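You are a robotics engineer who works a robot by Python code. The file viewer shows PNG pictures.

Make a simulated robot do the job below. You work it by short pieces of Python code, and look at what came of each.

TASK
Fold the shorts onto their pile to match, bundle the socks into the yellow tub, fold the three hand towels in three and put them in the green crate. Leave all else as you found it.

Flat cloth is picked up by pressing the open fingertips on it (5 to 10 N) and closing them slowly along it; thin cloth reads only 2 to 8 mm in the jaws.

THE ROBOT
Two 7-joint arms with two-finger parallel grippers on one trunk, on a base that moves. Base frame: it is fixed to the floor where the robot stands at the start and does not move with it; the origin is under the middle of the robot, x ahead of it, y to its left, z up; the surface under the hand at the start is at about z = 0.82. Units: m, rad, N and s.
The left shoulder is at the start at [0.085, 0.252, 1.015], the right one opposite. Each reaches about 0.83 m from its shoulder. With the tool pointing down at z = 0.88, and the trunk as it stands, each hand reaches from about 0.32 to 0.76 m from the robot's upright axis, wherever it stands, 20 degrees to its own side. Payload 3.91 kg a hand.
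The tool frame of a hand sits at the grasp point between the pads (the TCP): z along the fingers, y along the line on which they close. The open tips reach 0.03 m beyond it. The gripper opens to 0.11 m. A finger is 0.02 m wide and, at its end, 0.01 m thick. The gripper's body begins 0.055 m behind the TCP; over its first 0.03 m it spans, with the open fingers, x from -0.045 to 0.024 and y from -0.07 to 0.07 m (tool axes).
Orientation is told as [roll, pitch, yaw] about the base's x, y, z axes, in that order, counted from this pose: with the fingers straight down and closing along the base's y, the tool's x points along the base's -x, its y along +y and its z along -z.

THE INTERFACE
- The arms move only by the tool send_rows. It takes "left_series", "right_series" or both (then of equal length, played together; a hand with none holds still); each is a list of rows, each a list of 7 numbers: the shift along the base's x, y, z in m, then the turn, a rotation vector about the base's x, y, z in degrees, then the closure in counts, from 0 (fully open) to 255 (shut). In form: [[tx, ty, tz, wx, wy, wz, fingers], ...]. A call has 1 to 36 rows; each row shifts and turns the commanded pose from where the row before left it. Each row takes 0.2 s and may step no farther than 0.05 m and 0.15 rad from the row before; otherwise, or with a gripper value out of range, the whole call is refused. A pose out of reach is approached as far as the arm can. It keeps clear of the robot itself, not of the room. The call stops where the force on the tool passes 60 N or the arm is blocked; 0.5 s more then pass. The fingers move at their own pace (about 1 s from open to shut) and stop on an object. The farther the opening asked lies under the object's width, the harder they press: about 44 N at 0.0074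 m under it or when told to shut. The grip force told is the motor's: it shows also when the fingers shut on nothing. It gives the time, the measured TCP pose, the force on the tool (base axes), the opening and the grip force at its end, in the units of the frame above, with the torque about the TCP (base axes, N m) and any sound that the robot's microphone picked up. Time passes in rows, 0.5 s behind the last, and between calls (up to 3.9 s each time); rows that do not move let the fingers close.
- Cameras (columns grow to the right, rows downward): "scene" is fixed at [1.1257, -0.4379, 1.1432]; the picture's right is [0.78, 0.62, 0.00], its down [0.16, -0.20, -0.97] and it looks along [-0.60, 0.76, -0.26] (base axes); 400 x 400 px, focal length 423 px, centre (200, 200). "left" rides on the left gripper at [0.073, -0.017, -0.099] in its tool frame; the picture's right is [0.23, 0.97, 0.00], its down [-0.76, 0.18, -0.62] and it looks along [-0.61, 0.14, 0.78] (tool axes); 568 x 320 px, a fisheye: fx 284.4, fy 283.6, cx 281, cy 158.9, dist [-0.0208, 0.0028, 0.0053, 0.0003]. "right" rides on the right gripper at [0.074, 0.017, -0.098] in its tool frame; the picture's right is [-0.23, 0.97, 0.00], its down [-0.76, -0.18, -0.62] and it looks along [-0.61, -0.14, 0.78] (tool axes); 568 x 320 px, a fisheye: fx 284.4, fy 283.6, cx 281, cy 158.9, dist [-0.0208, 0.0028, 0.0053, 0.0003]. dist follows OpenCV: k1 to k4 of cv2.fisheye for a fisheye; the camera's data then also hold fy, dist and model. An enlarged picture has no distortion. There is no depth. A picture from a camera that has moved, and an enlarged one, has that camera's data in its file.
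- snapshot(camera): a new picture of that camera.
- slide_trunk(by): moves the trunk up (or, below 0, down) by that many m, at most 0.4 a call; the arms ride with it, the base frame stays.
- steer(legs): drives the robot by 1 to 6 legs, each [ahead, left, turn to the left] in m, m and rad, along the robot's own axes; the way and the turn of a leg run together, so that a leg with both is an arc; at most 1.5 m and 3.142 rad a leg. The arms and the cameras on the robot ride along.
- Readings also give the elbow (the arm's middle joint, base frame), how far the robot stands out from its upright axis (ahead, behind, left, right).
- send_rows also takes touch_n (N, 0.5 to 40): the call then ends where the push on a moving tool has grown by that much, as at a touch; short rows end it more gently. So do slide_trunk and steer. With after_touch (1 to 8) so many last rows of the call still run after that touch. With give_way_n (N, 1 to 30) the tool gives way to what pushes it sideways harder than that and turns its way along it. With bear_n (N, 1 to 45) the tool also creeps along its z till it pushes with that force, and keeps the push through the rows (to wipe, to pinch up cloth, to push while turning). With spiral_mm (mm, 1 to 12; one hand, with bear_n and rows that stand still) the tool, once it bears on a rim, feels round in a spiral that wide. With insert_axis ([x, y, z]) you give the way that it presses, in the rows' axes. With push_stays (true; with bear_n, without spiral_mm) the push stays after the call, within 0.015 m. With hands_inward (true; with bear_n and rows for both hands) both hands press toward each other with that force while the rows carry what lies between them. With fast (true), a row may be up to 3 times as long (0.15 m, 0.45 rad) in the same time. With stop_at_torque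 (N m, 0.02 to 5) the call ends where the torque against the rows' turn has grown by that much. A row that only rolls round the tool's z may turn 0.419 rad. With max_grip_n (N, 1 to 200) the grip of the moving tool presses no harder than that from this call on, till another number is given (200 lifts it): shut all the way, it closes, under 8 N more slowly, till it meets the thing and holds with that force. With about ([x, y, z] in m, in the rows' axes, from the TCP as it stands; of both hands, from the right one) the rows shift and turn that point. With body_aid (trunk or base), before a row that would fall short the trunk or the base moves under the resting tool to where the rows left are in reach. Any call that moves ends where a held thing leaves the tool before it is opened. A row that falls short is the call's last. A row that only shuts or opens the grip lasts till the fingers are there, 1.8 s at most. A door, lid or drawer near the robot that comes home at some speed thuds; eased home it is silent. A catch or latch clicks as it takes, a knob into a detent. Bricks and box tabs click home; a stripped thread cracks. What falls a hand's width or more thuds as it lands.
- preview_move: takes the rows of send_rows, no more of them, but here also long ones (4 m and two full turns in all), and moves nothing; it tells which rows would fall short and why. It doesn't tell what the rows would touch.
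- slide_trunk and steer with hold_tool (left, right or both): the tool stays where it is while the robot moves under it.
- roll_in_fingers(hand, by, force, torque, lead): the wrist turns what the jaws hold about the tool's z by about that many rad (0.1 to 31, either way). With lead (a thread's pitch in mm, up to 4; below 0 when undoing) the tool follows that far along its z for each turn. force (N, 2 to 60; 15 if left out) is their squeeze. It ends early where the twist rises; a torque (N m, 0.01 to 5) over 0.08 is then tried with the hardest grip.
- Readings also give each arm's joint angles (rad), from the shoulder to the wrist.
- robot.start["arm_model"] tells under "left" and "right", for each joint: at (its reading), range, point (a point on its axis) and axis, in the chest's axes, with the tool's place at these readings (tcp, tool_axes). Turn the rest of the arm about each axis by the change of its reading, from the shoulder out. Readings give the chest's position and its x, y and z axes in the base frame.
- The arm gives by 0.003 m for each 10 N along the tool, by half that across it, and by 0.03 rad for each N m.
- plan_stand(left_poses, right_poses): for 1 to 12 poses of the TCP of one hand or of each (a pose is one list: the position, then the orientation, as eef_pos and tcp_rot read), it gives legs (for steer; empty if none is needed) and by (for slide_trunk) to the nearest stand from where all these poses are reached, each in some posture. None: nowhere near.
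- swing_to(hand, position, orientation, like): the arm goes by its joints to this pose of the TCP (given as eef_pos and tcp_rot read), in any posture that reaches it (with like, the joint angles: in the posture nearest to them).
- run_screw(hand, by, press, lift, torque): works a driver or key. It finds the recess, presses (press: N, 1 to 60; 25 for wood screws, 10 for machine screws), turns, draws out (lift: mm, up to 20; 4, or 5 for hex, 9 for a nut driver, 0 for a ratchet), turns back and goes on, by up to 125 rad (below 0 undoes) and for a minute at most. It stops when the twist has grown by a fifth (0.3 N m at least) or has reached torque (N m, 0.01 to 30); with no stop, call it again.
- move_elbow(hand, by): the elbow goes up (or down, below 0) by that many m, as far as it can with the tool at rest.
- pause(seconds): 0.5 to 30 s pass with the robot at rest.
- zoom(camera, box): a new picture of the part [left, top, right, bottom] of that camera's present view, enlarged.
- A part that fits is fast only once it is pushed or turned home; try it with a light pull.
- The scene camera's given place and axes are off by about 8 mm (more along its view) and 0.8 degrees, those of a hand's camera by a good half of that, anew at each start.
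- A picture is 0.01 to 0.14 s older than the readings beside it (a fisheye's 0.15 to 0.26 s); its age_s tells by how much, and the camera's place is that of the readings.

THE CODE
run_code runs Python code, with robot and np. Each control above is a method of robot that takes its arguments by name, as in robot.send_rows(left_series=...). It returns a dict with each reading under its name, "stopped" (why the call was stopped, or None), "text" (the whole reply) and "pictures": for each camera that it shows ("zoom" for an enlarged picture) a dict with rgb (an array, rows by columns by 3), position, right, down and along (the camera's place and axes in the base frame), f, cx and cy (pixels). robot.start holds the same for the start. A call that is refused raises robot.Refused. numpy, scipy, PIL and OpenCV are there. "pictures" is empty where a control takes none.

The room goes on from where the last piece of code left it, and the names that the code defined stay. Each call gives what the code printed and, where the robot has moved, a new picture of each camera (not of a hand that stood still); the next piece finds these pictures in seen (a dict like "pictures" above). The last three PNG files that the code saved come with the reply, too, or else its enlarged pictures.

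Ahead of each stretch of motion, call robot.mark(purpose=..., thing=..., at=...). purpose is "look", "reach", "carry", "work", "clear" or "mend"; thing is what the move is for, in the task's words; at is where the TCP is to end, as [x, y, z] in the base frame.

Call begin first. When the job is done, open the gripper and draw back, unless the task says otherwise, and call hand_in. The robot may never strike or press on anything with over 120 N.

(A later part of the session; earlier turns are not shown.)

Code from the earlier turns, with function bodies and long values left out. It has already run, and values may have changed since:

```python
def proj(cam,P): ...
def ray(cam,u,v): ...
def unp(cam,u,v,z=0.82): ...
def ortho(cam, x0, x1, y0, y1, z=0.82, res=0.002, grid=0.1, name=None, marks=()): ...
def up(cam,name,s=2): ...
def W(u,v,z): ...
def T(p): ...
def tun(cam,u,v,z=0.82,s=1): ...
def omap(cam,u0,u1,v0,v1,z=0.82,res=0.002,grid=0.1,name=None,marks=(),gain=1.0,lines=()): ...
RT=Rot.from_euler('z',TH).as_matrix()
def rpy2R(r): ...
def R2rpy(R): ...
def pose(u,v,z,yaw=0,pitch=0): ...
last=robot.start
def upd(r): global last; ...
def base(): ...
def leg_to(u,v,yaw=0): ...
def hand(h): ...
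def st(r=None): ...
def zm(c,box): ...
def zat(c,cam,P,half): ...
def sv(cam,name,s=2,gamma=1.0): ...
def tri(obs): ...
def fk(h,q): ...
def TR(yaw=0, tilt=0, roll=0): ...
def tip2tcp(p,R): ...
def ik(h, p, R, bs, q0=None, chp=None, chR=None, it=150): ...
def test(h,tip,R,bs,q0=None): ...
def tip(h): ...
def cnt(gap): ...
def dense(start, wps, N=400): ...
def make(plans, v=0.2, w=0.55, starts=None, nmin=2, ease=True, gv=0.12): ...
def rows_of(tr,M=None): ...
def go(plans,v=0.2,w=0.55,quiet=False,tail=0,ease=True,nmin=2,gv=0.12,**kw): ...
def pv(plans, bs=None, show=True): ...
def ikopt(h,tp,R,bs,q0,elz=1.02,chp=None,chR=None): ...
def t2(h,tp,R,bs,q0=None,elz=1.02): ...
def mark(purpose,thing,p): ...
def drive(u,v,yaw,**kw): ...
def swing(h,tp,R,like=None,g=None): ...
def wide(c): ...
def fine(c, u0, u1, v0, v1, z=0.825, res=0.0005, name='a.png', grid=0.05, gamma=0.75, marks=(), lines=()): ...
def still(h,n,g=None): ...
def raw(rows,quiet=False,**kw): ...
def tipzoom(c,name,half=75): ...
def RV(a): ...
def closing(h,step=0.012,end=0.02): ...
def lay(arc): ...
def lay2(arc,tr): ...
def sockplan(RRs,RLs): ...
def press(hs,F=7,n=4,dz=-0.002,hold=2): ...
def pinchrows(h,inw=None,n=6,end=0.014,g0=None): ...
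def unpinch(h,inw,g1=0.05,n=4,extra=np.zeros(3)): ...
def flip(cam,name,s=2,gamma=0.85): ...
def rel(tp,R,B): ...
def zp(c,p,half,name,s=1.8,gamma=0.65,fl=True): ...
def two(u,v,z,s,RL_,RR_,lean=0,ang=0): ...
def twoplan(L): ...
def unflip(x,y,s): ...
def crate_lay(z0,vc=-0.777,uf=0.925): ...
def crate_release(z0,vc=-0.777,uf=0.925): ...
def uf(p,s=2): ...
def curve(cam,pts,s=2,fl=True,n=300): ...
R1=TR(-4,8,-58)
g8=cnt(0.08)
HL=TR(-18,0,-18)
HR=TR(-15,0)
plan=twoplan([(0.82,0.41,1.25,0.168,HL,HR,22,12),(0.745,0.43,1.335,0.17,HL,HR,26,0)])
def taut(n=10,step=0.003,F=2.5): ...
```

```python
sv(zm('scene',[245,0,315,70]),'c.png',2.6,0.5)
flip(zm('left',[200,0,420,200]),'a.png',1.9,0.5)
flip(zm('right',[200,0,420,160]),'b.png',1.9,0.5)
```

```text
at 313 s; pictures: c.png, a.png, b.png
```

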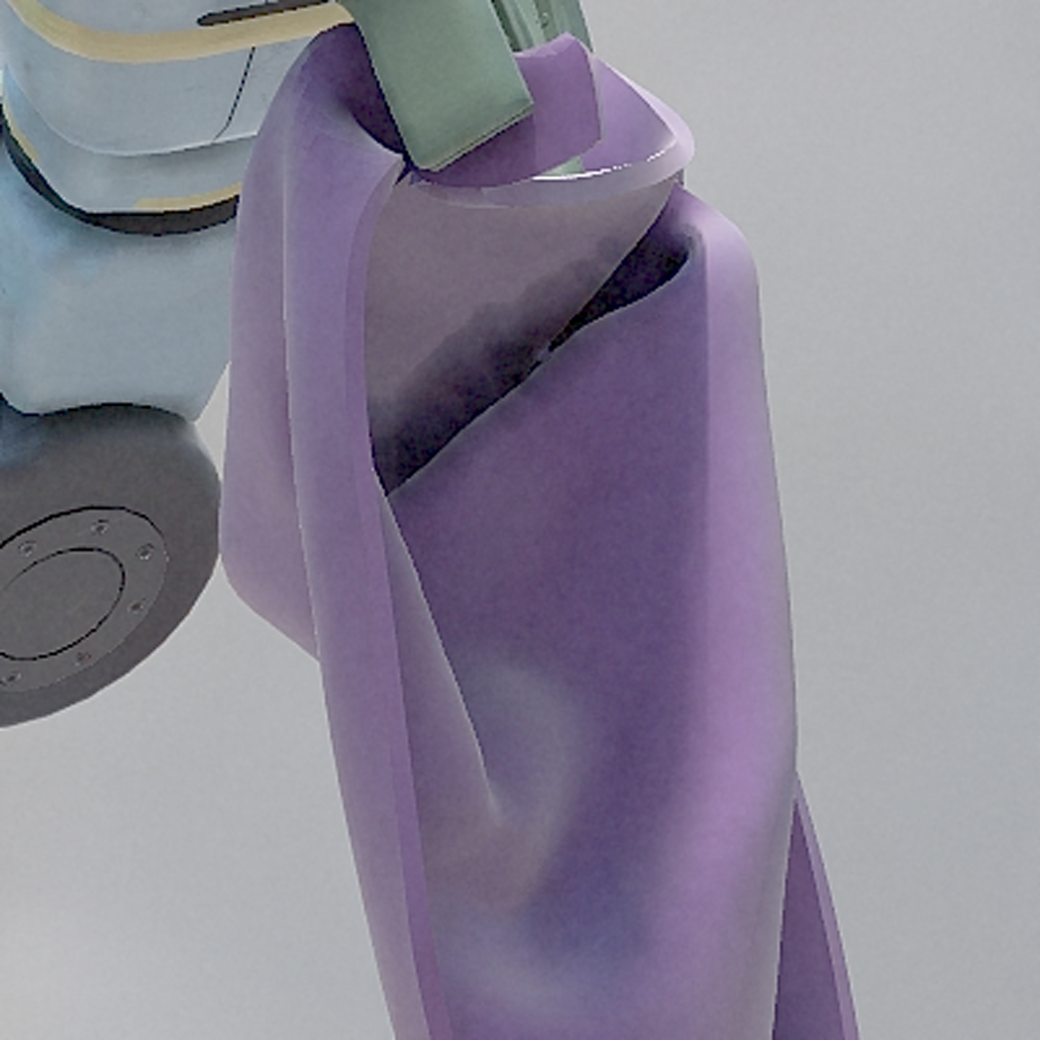

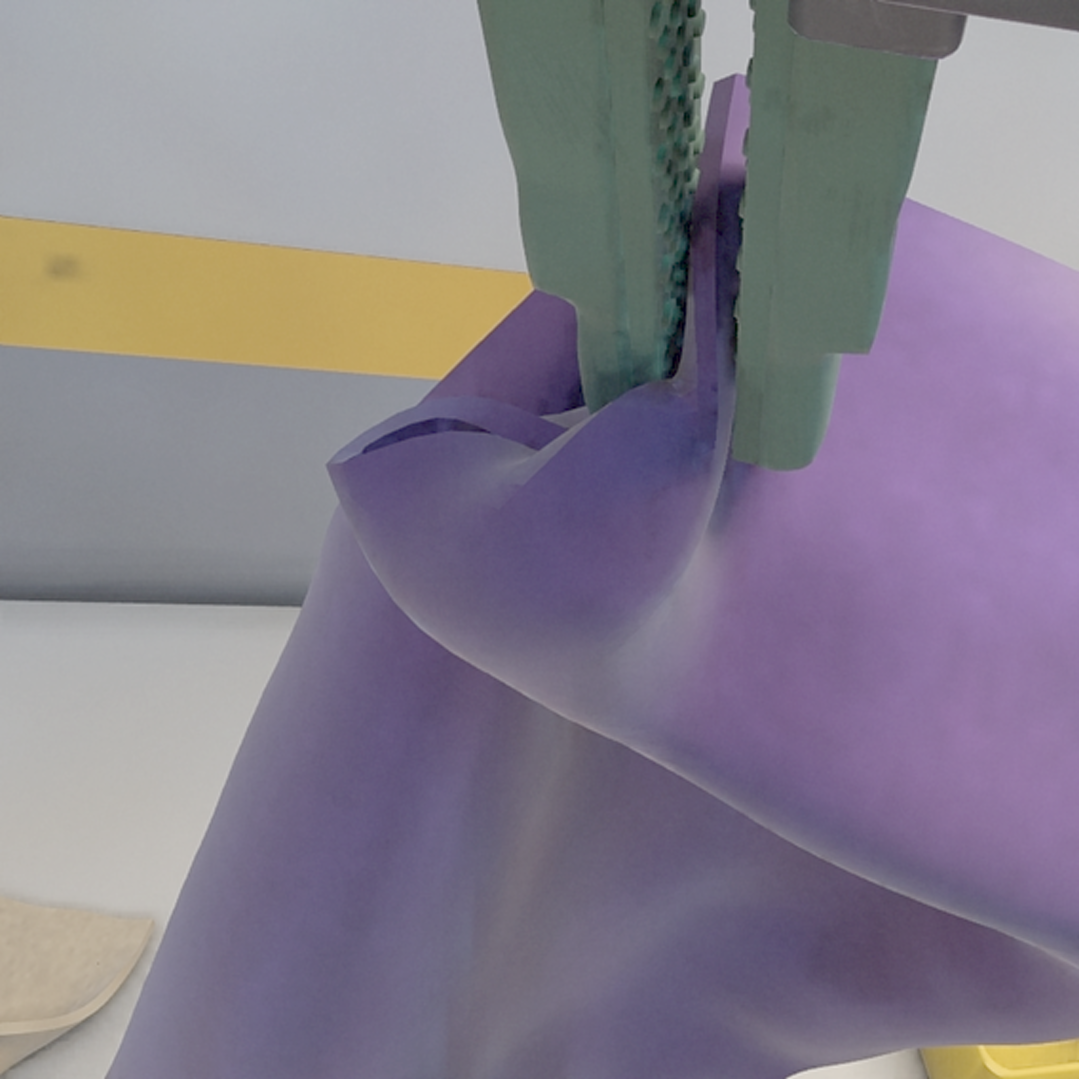

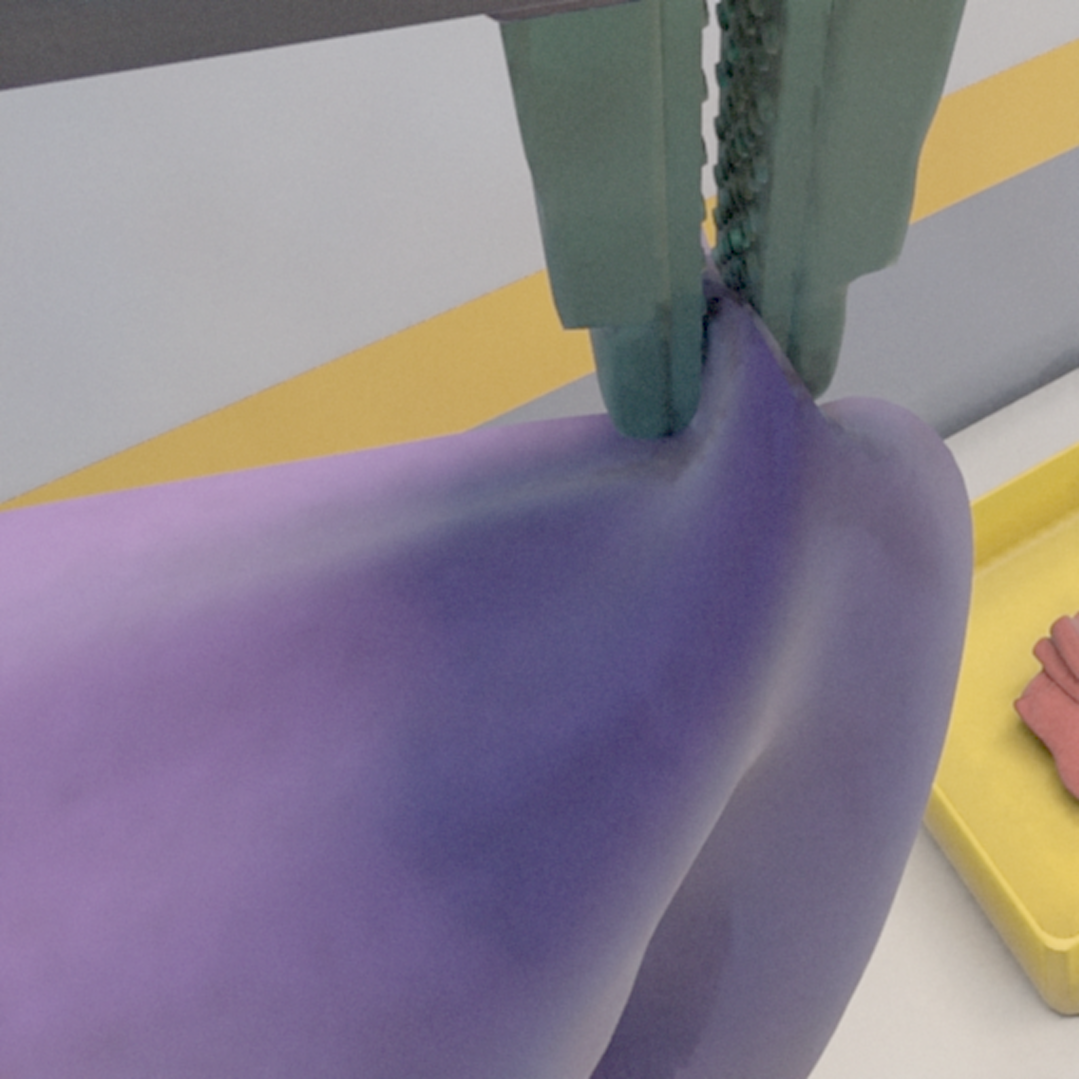

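```python
mark('mend','hand towels',(0.72,0.60,1.19))
plan={'left':[((0.74,0.56,1.36),RV(24)@TR(-30,0,-18),cnt(0.06)),((0.73,0.62,1.28),TR(-62,35),cnt(0.06)),((0.72,0.59,1.17),TR(-88,52),cnt(0.06))],'right':[((0.74,0.345,1.35),None),((0.73,0.35,1.375),None),((0.72,0.355,1.39),RV(30)@HR)]}
if 'every row' in pv(plan):
    raw({'left':[[0,0,0,0,0,0,cnt(0.04)]]},quiet=True); go(plan,v=0.18,w=0.7)
sv(zm('scene',[170,0,400,230]),'c.png',2.3,0.6); flip(wide('left'),'a.png',1.8,0.6); flip(wide('right'),'b.png',1.6,0.6)
```

```text
every row is in reach
NOTE ['left_mean force: [1.17, -1.05, 0.44]', 'right_mean force: [0.61, 1.06, -0.56]', "left joints allow a turn about the tool's z of: [3.665, -2.094]"]
NOTE ["left joints allow a turn about the tool's z of: [2.443, -3.84]", "right joints allow a turn about the tool's z of: [4.887, -1.222]"]
rows 11
t 315.9 stopped None base [0.249 0.458 0.007] trunk [-0.474, 0.041]
left [0.7188 0.6136 1.1885] rpy [  0.2 -51.8 -88. ] F [ 0.9 -0.4  0. ] gap 0.0603 gf 0.0 elbow [0.51 0.95 1.17] q [ 1.58  0.88 -0.93  1.81  2.03 -1.28 -0.63]
right [0.7047 0.3556 1.4165] rpy [  8.6 -28.9 -17.1] F [ 0.6 -0.5 -0.9] gap 0.0048 gf 43.7 elbow [0.52 0.1  1.43] q [ 2.58  0.42 -1.4   1.51 -1.4   1.83 -1.75]
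at 318 s; pictures: scene, right, left, c.png, a.png, b.png
```

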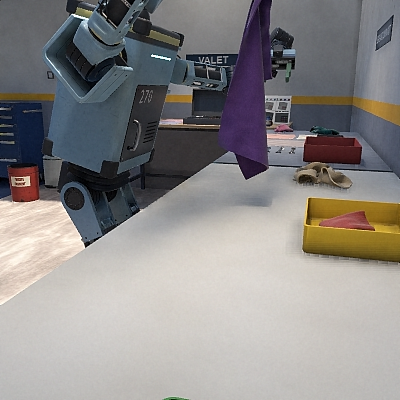

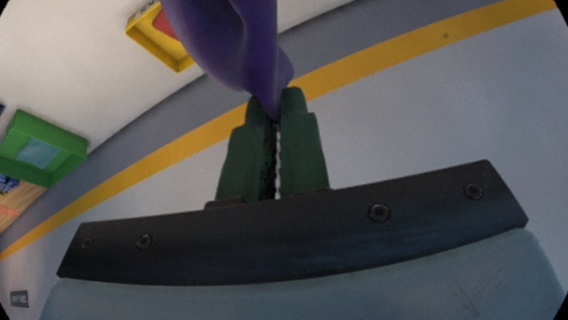

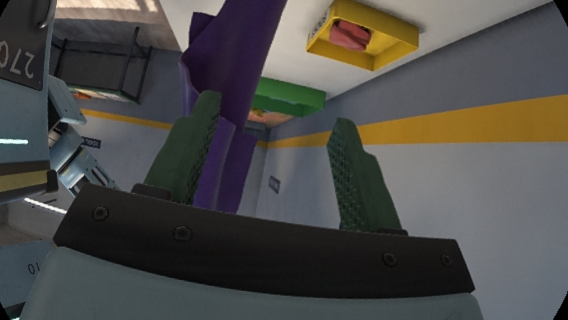

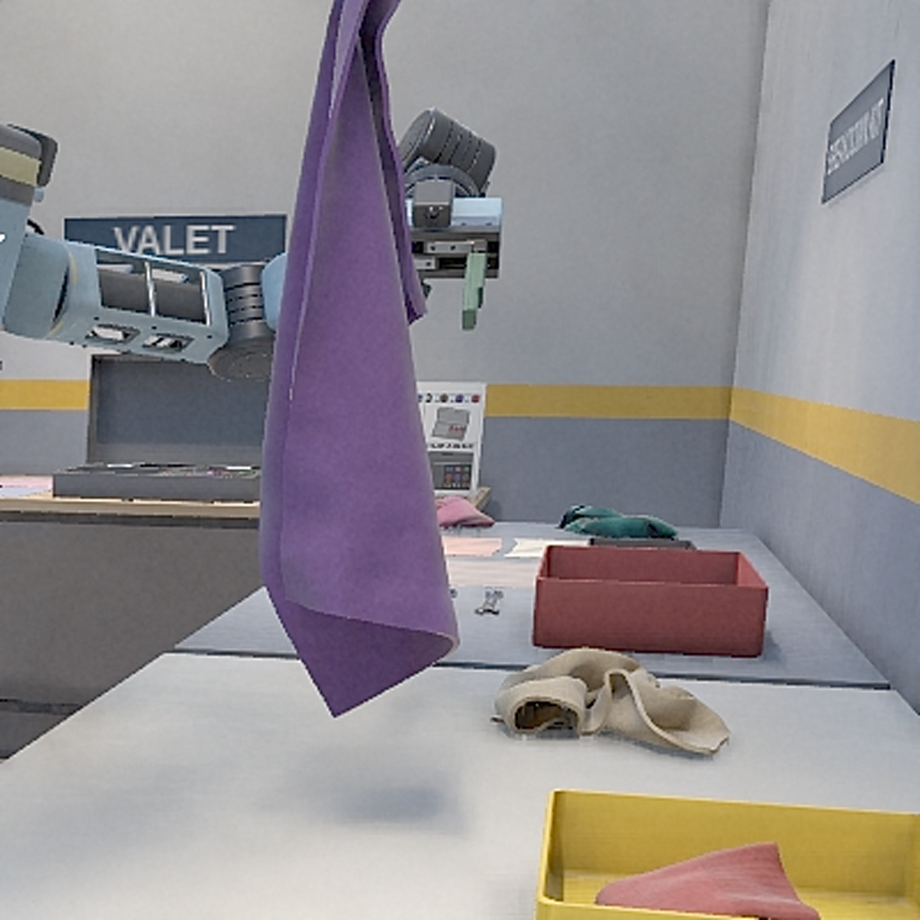

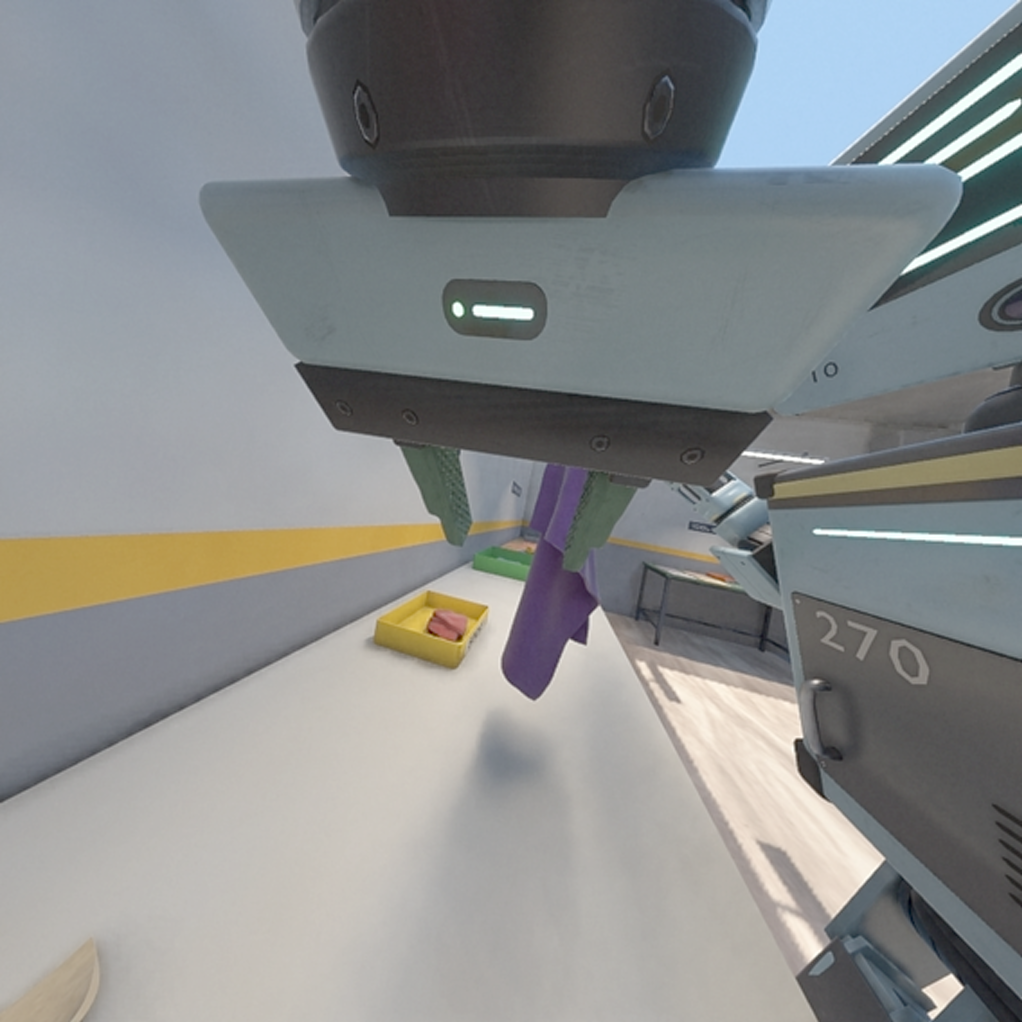

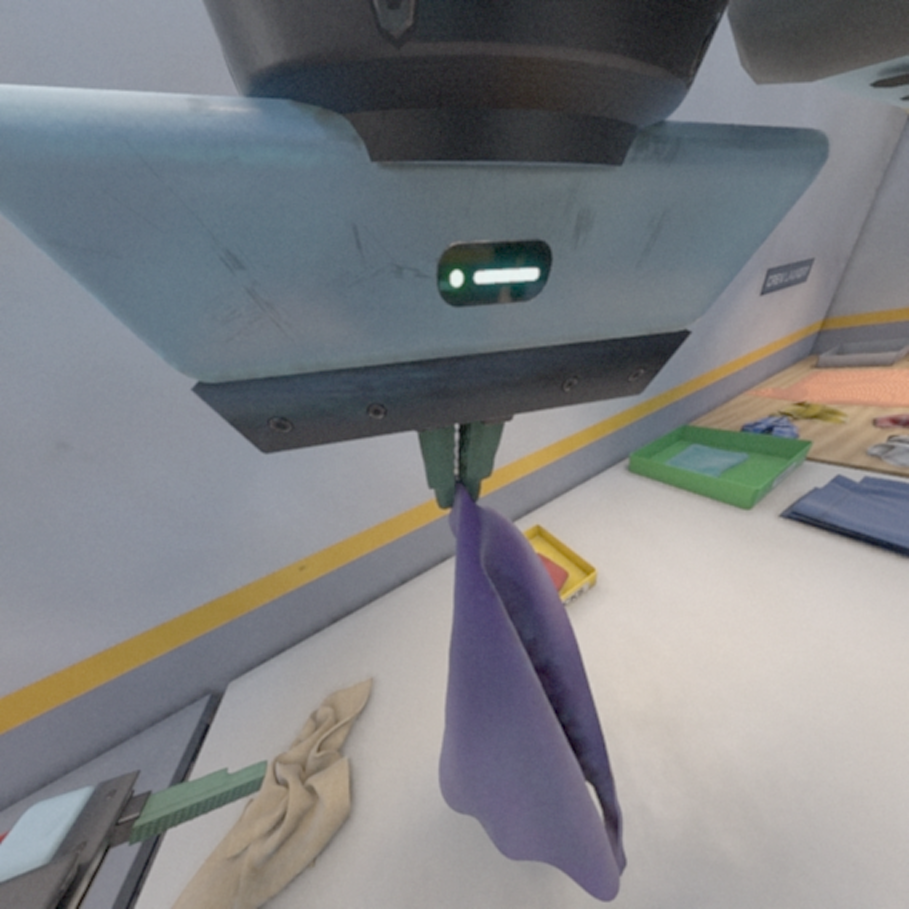

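```python
mark('carry','hand towels',(0.62,-0.39,1.416))
drive(0.16,-0.29,0); r=upd(robot.pause(seconds=1.5)); st()
sS=zm('scene',[30,0,270,240]); sv(sS,'c.png',2.5,0.55)
lW=zm('left',[140,0,340,220]); flip(lW,'a.png',1.9,0.5); rW=wide('right'); flip(rW,'b.png',1.8,0.55)
```

```text
t 326.7 stopped None base [ 0.155 -0.277 -0.012] trunk [-0.474, 0.04]
left [ 0.6296 -0.1298  1.1882] rpy [  0.  -51.7 -88.5] F [ 1.  -0.4  0.2] gap 0.0603 gf 0.1 elbow [0.42 0.21 1.17] q [ 1.58  0.87 -0.94  1.81  2.03 -1.29 -0.63]
right [ 0.6119 -0.3879  1.4162] rpy [  8.5 -28.9 -17.8] F [ 0.4 -0.6 -1.2] gap 0.0048 gf 44.1 elbow [ 0.42 -0.64  1.43] q [ 2.58  0.42 -1.4   1.51 -1.4   1.83 -1.75]
at 329 s; pictures: scene, right, left, c.png, a.png, b.png
```

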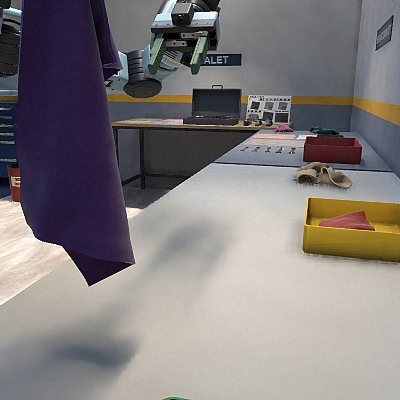

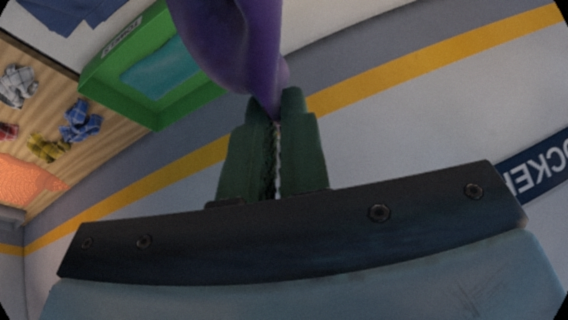

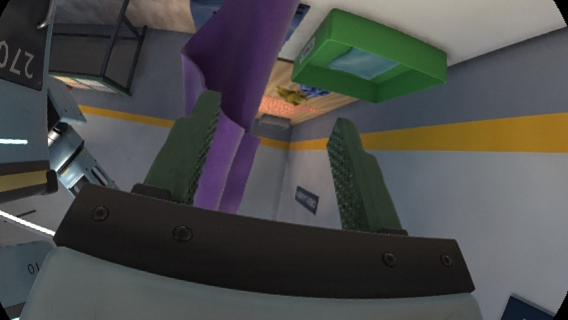

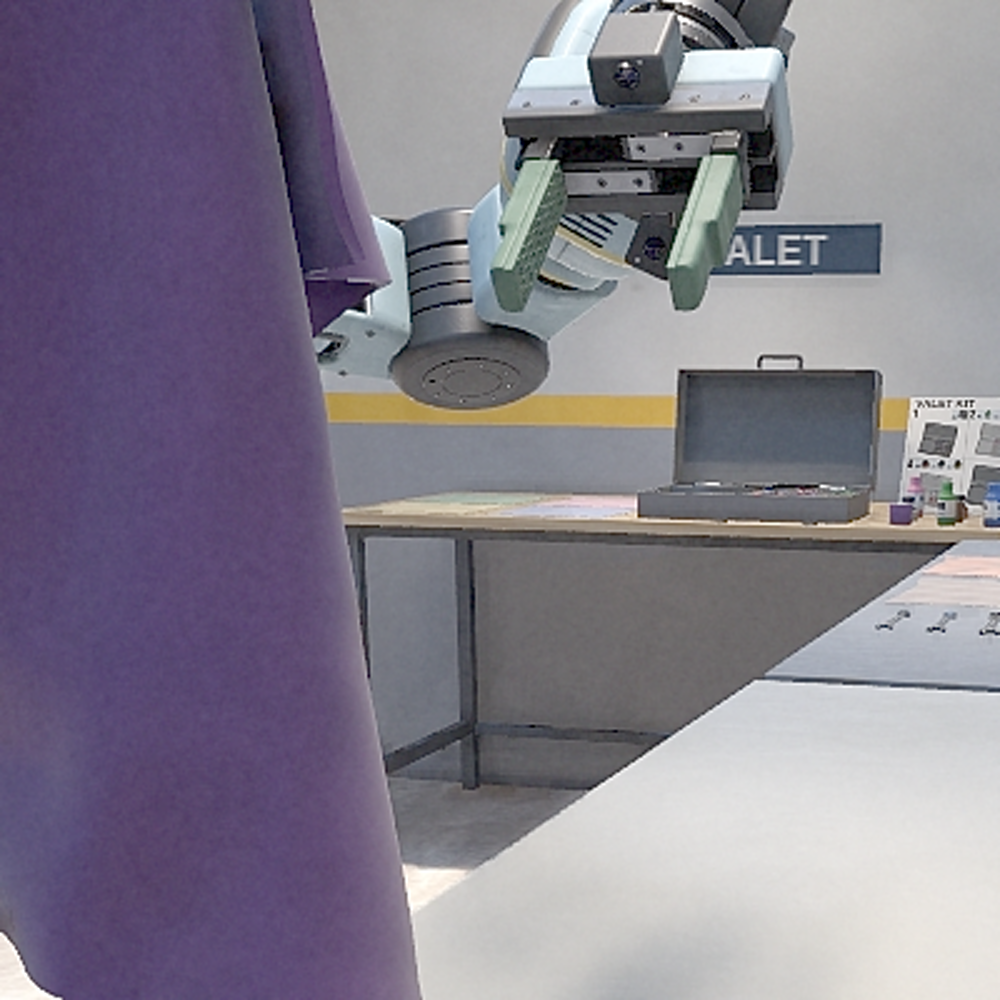

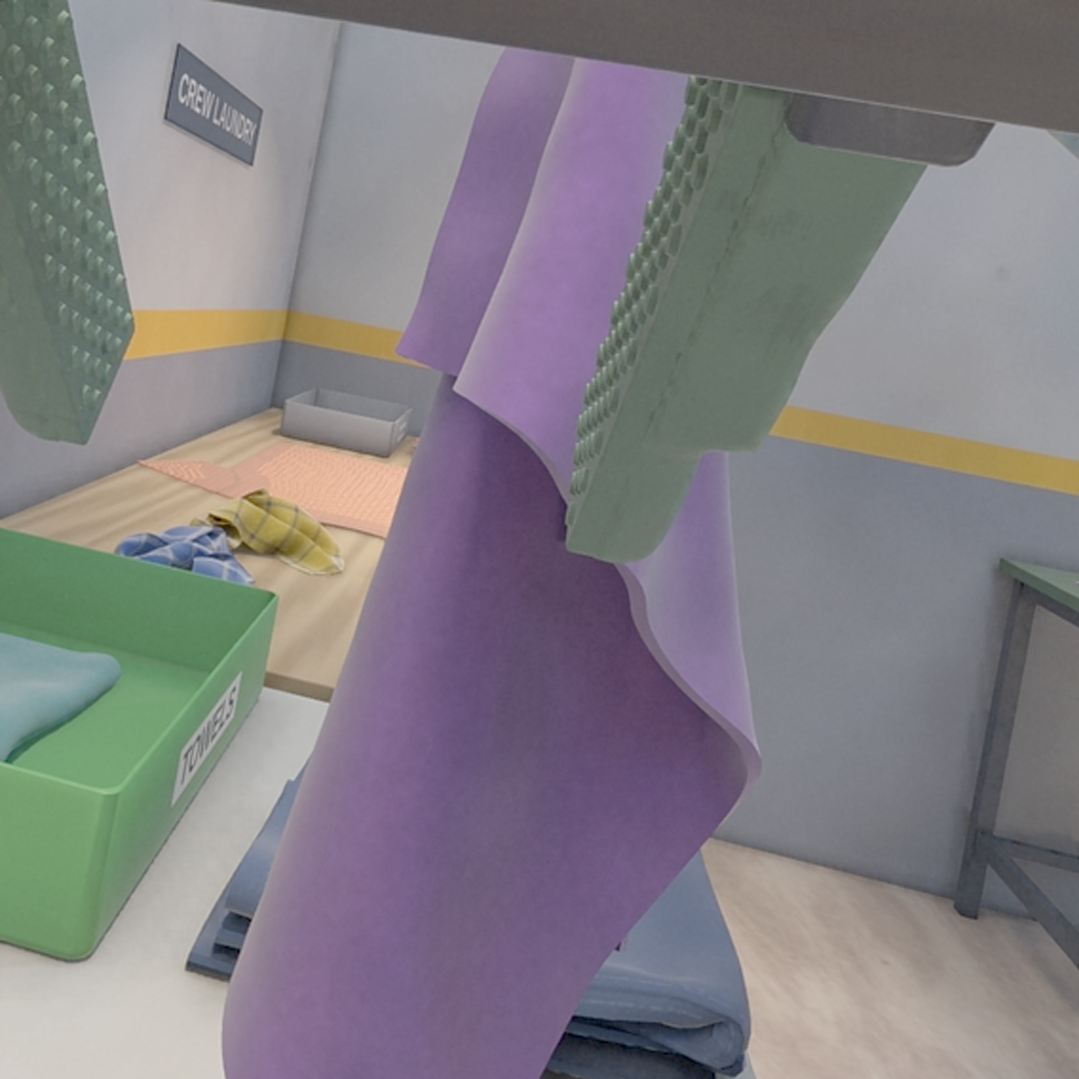

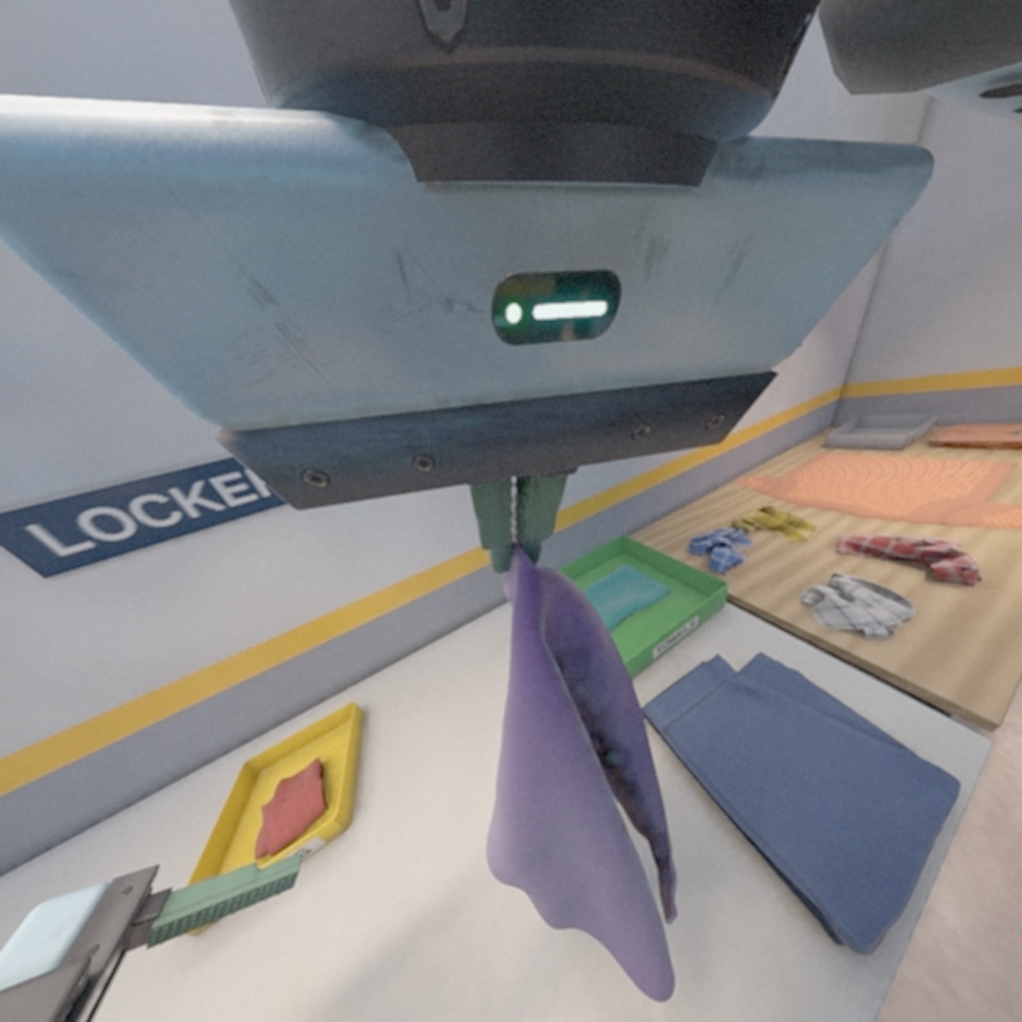

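```python
import inspect
print(st())
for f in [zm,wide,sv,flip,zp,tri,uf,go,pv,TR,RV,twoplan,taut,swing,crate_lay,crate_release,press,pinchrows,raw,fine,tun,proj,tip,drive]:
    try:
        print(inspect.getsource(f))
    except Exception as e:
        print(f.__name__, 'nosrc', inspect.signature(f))
```

```text
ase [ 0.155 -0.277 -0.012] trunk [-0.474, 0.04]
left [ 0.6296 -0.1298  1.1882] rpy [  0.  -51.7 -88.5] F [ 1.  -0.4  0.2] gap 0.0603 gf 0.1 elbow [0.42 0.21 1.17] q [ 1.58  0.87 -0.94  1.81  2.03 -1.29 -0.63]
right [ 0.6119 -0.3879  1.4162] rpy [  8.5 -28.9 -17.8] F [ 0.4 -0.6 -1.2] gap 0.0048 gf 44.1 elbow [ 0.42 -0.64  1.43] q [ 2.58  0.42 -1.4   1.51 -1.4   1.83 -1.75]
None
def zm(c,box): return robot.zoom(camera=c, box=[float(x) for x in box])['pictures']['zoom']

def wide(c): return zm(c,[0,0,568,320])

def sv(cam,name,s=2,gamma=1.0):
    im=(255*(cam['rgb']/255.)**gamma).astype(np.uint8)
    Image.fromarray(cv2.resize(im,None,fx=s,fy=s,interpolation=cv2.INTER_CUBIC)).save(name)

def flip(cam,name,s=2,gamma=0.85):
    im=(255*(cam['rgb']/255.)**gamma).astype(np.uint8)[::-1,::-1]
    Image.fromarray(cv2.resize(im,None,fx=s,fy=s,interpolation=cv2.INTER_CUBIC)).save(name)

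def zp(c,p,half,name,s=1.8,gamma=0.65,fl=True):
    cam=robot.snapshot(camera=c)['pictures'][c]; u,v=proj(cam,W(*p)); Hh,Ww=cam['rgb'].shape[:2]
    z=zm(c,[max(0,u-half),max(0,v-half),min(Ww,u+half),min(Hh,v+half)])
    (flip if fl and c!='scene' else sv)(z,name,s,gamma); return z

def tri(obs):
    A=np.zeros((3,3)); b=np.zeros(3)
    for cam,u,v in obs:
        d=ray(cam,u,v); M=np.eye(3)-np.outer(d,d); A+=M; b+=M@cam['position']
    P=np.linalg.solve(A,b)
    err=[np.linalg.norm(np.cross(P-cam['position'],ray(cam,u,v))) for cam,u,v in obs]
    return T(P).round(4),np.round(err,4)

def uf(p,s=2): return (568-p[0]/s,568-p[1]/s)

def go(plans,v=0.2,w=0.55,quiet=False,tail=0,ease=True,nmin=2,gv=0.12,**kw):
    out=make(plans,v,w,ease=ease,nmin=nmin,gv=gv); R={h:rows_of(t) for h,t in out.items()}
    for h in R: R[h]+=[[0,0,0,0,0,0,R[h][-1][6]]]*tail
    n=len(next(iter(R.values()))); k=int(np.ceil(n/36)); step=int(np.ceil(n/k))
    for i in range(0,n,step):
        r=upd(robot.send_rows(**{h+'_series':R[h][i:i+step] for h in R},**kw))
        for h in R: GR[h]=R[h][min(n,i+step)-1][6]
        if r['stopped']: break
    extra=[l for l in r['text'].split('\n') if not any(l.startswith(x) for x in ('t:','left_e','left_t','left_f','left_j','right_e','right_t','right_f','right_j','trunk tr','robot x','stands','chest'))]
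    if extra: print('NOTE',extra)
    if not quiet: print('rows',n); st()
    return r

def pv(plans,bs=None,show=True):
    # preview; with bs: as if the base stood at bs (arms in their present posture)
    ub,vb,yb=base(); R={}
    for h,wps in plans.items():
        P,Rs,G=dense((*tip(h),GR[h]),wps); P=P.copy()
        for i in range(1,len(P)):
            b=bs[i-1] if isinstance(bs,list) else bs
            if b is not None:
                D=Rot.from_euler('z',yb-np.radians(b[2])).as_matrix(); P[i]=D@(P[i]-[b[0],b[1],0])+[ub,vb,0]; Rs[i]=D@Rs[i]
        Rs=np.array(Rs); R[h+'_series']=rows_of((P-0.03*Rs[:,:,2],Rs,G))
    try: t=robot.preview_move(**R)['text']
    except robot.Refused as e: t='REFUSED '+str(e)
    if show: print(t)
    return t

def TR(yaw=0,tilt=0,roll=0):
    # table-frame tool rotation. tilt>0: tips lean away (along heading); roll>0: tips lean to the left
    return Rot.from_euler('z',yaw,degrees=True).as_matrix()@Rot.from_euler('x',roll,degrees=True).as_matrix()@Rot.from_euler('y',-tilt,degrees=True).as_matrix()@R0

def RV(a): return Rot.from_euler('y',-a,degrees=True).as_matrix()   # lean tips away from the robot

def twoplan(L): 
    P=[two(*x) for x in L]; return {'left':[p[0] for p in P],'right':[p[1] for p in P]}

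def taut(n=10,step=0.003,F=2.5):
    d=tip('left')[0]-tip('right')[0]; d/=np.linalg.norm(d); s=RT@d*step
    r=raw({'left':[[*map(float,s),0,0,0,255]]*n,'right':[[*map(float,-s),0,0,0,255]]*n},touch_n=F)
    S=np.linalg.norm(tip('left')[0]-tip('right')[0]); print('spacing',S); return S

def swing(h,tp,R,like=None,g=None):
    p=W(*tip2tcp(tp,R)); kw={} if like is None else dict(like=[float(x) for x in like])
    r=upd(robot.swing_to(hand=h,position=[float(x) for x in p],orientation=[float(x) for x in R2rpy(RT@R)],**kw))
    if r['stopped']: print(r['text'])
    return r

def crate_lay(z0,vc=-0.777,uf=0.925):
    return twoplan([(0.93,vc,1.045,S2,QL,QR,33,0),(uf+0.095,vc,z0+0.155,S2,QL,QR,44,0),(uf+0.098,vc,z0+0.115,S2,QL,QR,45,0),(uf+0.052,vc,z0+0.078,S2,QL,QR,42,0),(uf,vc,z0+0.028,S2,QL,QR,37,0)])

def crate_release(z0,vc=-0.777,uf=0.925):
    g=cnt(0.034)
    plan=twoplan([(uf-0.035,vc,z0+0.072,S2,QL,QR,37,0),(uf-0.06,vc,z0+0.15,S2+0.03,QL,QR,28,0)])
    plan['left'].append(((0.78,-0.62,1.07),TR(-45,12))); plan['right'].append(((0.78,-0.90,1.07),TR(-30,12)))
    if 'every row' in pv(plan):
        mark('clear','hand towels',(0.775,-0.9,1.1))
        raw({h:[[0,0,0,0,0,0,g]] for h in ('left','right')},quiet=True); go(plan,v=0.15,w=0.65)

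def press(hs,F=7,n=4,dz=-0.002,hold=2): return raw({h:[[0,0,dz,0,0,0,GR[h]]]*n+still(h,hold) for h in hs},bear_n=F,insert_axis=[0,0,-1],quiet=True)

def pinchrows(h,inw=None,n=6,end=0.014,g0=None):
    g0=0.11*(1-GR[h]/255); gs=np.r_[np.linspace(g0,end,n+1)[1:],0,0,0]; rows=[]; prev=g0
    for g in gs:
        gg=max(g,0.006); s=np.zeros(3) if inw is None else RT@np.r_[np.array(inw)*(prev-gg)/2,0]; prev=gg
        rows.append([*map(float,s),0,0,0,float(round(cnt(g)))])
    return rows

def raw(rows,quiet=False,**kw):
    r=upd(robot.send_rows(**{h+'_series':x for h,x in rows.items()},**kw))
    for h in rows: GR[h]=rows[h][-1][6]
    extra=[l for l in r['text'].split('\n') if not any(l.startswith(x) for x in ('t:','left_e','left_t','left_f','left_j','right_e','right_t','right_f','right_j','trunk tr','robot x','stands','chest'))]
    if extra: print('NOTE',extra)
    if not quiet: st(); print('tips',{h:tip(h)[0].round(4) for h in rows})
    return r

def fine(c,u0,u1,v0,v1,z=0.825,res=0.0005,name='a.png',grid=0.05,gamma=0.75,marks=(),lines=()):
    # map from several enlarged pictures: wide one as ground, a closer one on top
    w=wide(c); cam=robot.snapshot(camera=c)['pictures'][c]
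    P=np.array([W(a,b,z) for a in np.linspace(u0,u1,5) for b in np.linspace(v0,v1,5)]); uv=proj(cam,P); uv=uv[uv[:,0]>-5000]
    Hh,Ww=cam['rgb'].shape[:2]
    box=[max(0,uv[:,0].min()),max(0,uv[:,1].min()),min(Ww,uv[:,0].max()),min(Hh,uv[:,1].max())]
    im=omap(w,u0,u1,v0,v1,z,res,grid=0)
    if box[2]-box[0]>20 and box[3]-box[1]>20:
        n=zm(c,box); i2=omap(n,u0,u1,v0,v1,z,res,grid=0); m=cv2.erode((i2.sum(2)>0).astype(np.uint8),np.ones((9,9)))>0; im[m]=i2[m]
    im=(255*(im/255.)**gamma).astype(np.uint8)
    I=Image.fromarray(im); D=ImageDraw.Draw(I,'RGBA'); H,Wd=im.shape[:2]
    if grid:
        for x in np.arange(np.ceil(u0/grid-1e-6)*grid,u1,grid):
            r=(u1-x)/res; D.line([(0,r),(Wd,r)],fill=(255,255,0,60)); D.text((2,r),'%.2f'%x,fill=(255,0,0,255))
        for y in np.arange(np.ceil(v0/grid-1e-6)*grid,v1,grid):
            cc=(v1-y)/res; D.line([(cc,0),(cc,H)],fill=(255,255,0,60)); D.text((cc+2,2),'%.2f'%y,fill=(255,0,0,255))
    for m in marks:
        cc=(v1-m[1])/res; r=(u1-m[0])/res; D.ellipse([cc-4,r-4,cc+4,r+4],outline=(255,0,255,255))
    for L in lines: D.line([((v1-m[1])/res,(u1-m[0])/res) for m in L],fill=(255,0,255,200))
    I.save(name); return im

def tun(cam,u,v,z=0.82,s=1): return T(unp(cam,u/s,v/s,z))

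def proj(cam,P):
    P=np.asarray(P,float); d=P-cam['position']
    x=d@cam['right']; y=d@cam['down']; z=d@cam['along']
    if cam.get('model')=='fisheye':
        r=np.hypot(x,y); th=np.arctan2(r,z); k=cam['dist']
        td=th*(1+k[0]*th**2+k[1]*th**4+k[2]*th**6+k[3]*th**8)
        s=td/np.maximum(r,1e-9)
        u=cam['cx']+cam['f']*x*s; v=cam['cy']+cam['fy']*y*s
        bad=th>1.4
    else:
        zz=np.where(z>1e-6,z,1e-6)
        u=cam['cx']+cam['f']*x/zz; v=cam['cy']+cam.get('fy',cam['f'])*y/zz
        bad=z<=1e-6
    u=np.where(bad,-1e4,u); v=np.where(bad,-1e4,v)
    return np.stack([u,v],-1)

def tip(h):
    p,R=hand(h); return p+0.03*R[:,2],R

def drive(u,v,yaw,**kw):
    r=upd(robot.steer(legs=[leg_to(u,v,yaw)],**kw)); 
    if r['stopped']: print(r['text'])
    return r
at 329 s; pictures: none, as the robot has not moved
```

```python
sS=zp('scene',(0.63,-0.37,1.17),110,'a.png',s=2.5,gamma=0.7)
lW=wide('left'); flip(lW,'b.png',1.9,0.7)
rW=wide('right'); flip(rW,'c.png',1.9,0.7)
print(T(sS['position']),T(lW['position']),T(rW['position']), sS['rgb'].shape,lW['rgb'].shape)
```

```text
[ 0.87243411 -0.83535359  1.1432    ] [ 0.60910926 -0.0074642   1.1925    ] [ 0.50504081 -0.34990574  1.4662    ] (400, 400, 3) (568, 568, 3)
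at 332 s; pictures: a.png, b.png, c.png
```

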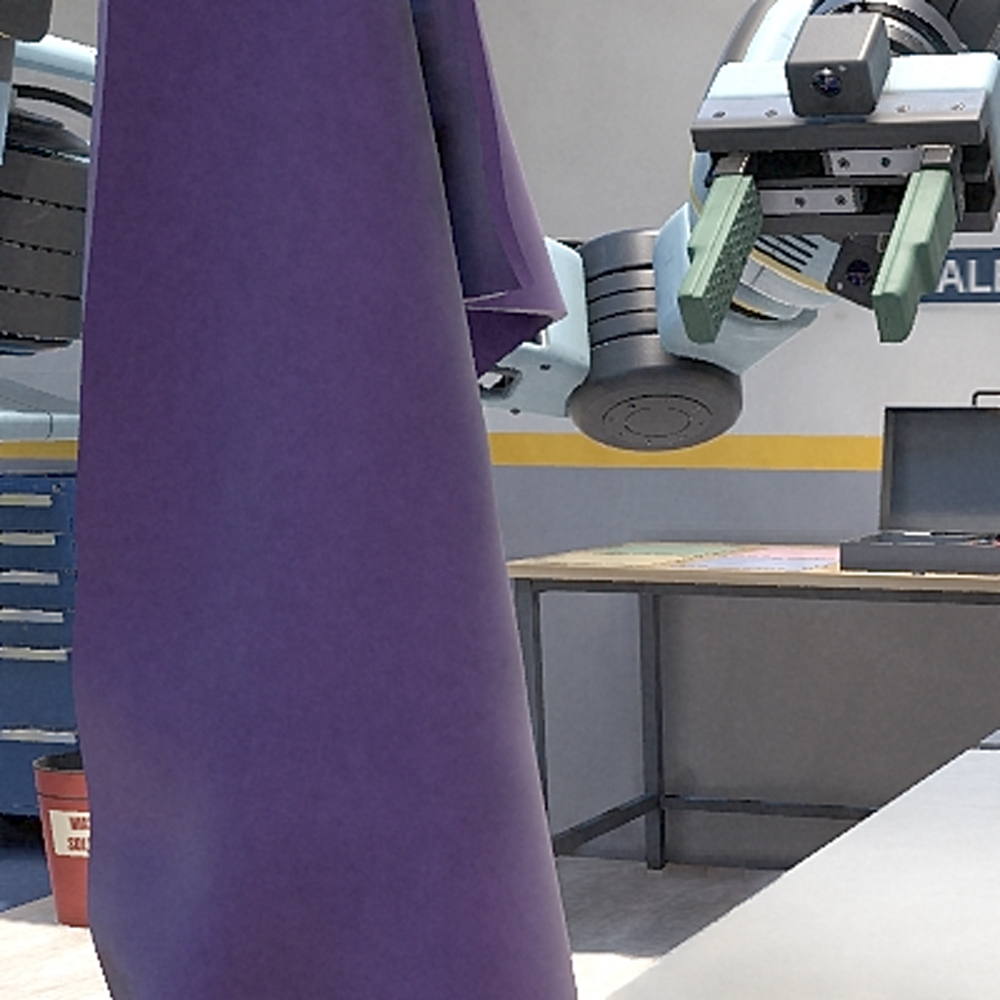

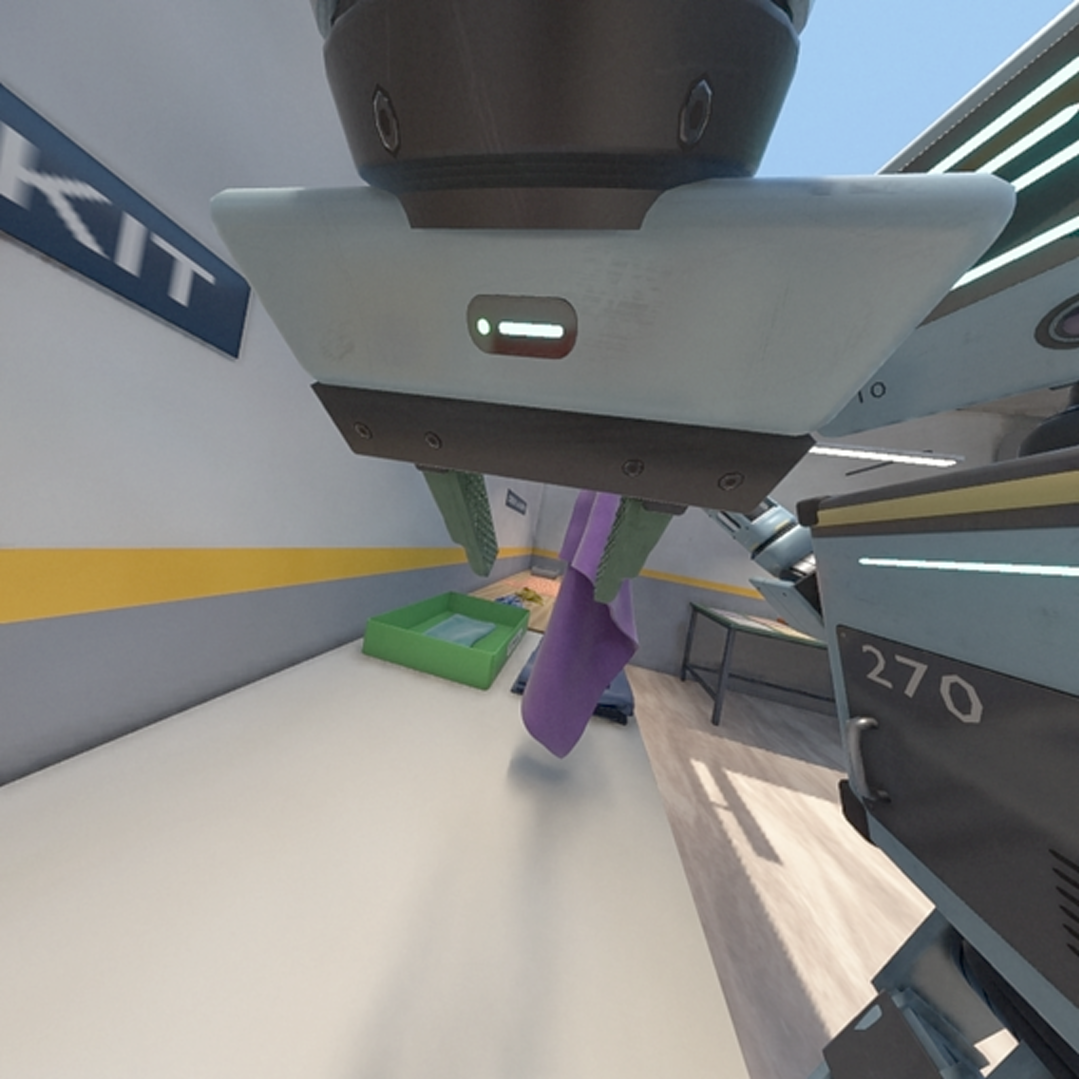

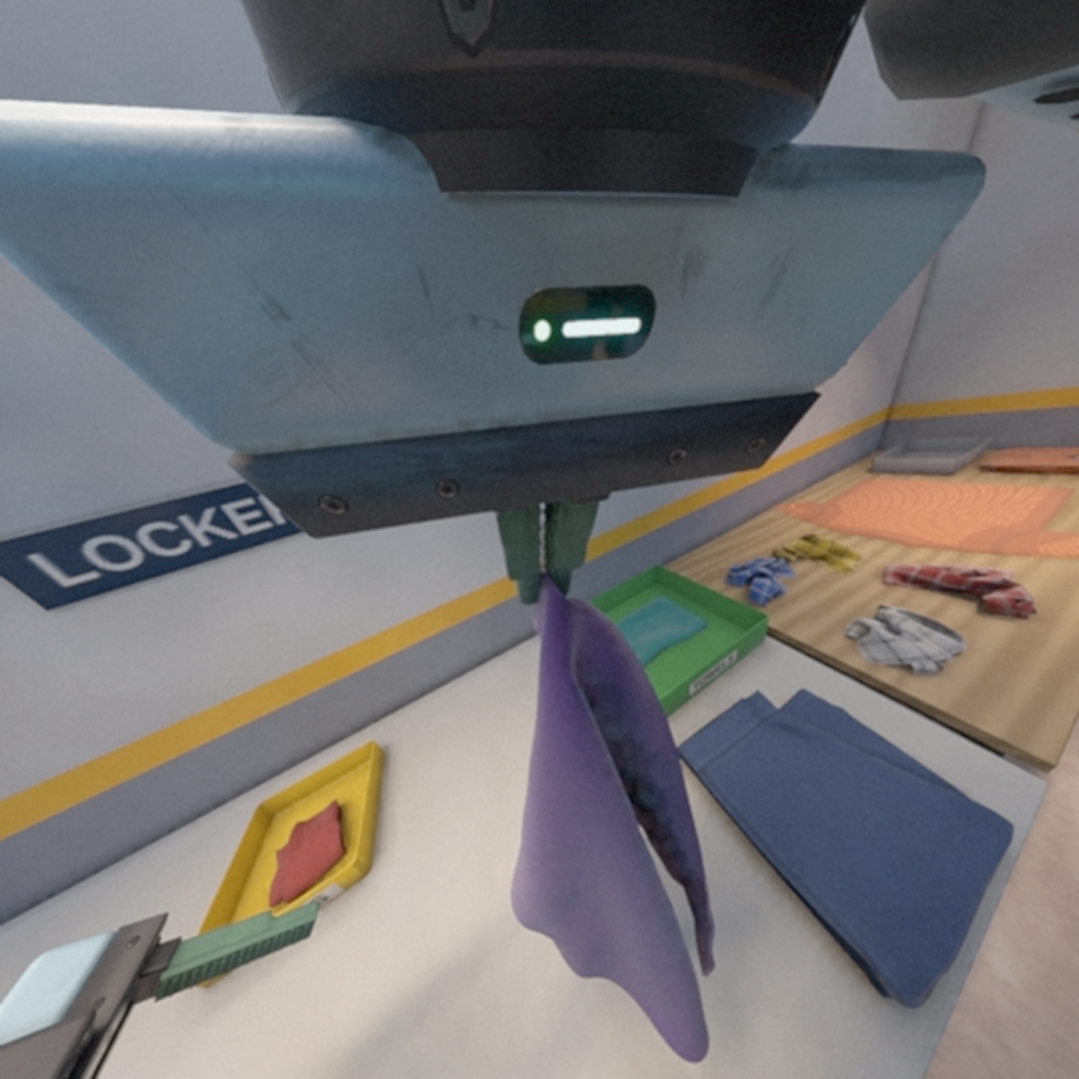

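```python
sS=zp('scene',(0.66,-0.37,1.19),55,'a.png',s=2.5,gamma=0.6)
lW=zp('left',(0.64,-0.37,1.15),55,'b.png',s=1.9,gamma=0.6)
rW=zp('right',(0.60,-0.40,1.25),90,'c.png',s=1.9,gamma=0.6)
```

```text
at 332 s; pictures: a.png, b.png, c.png
```

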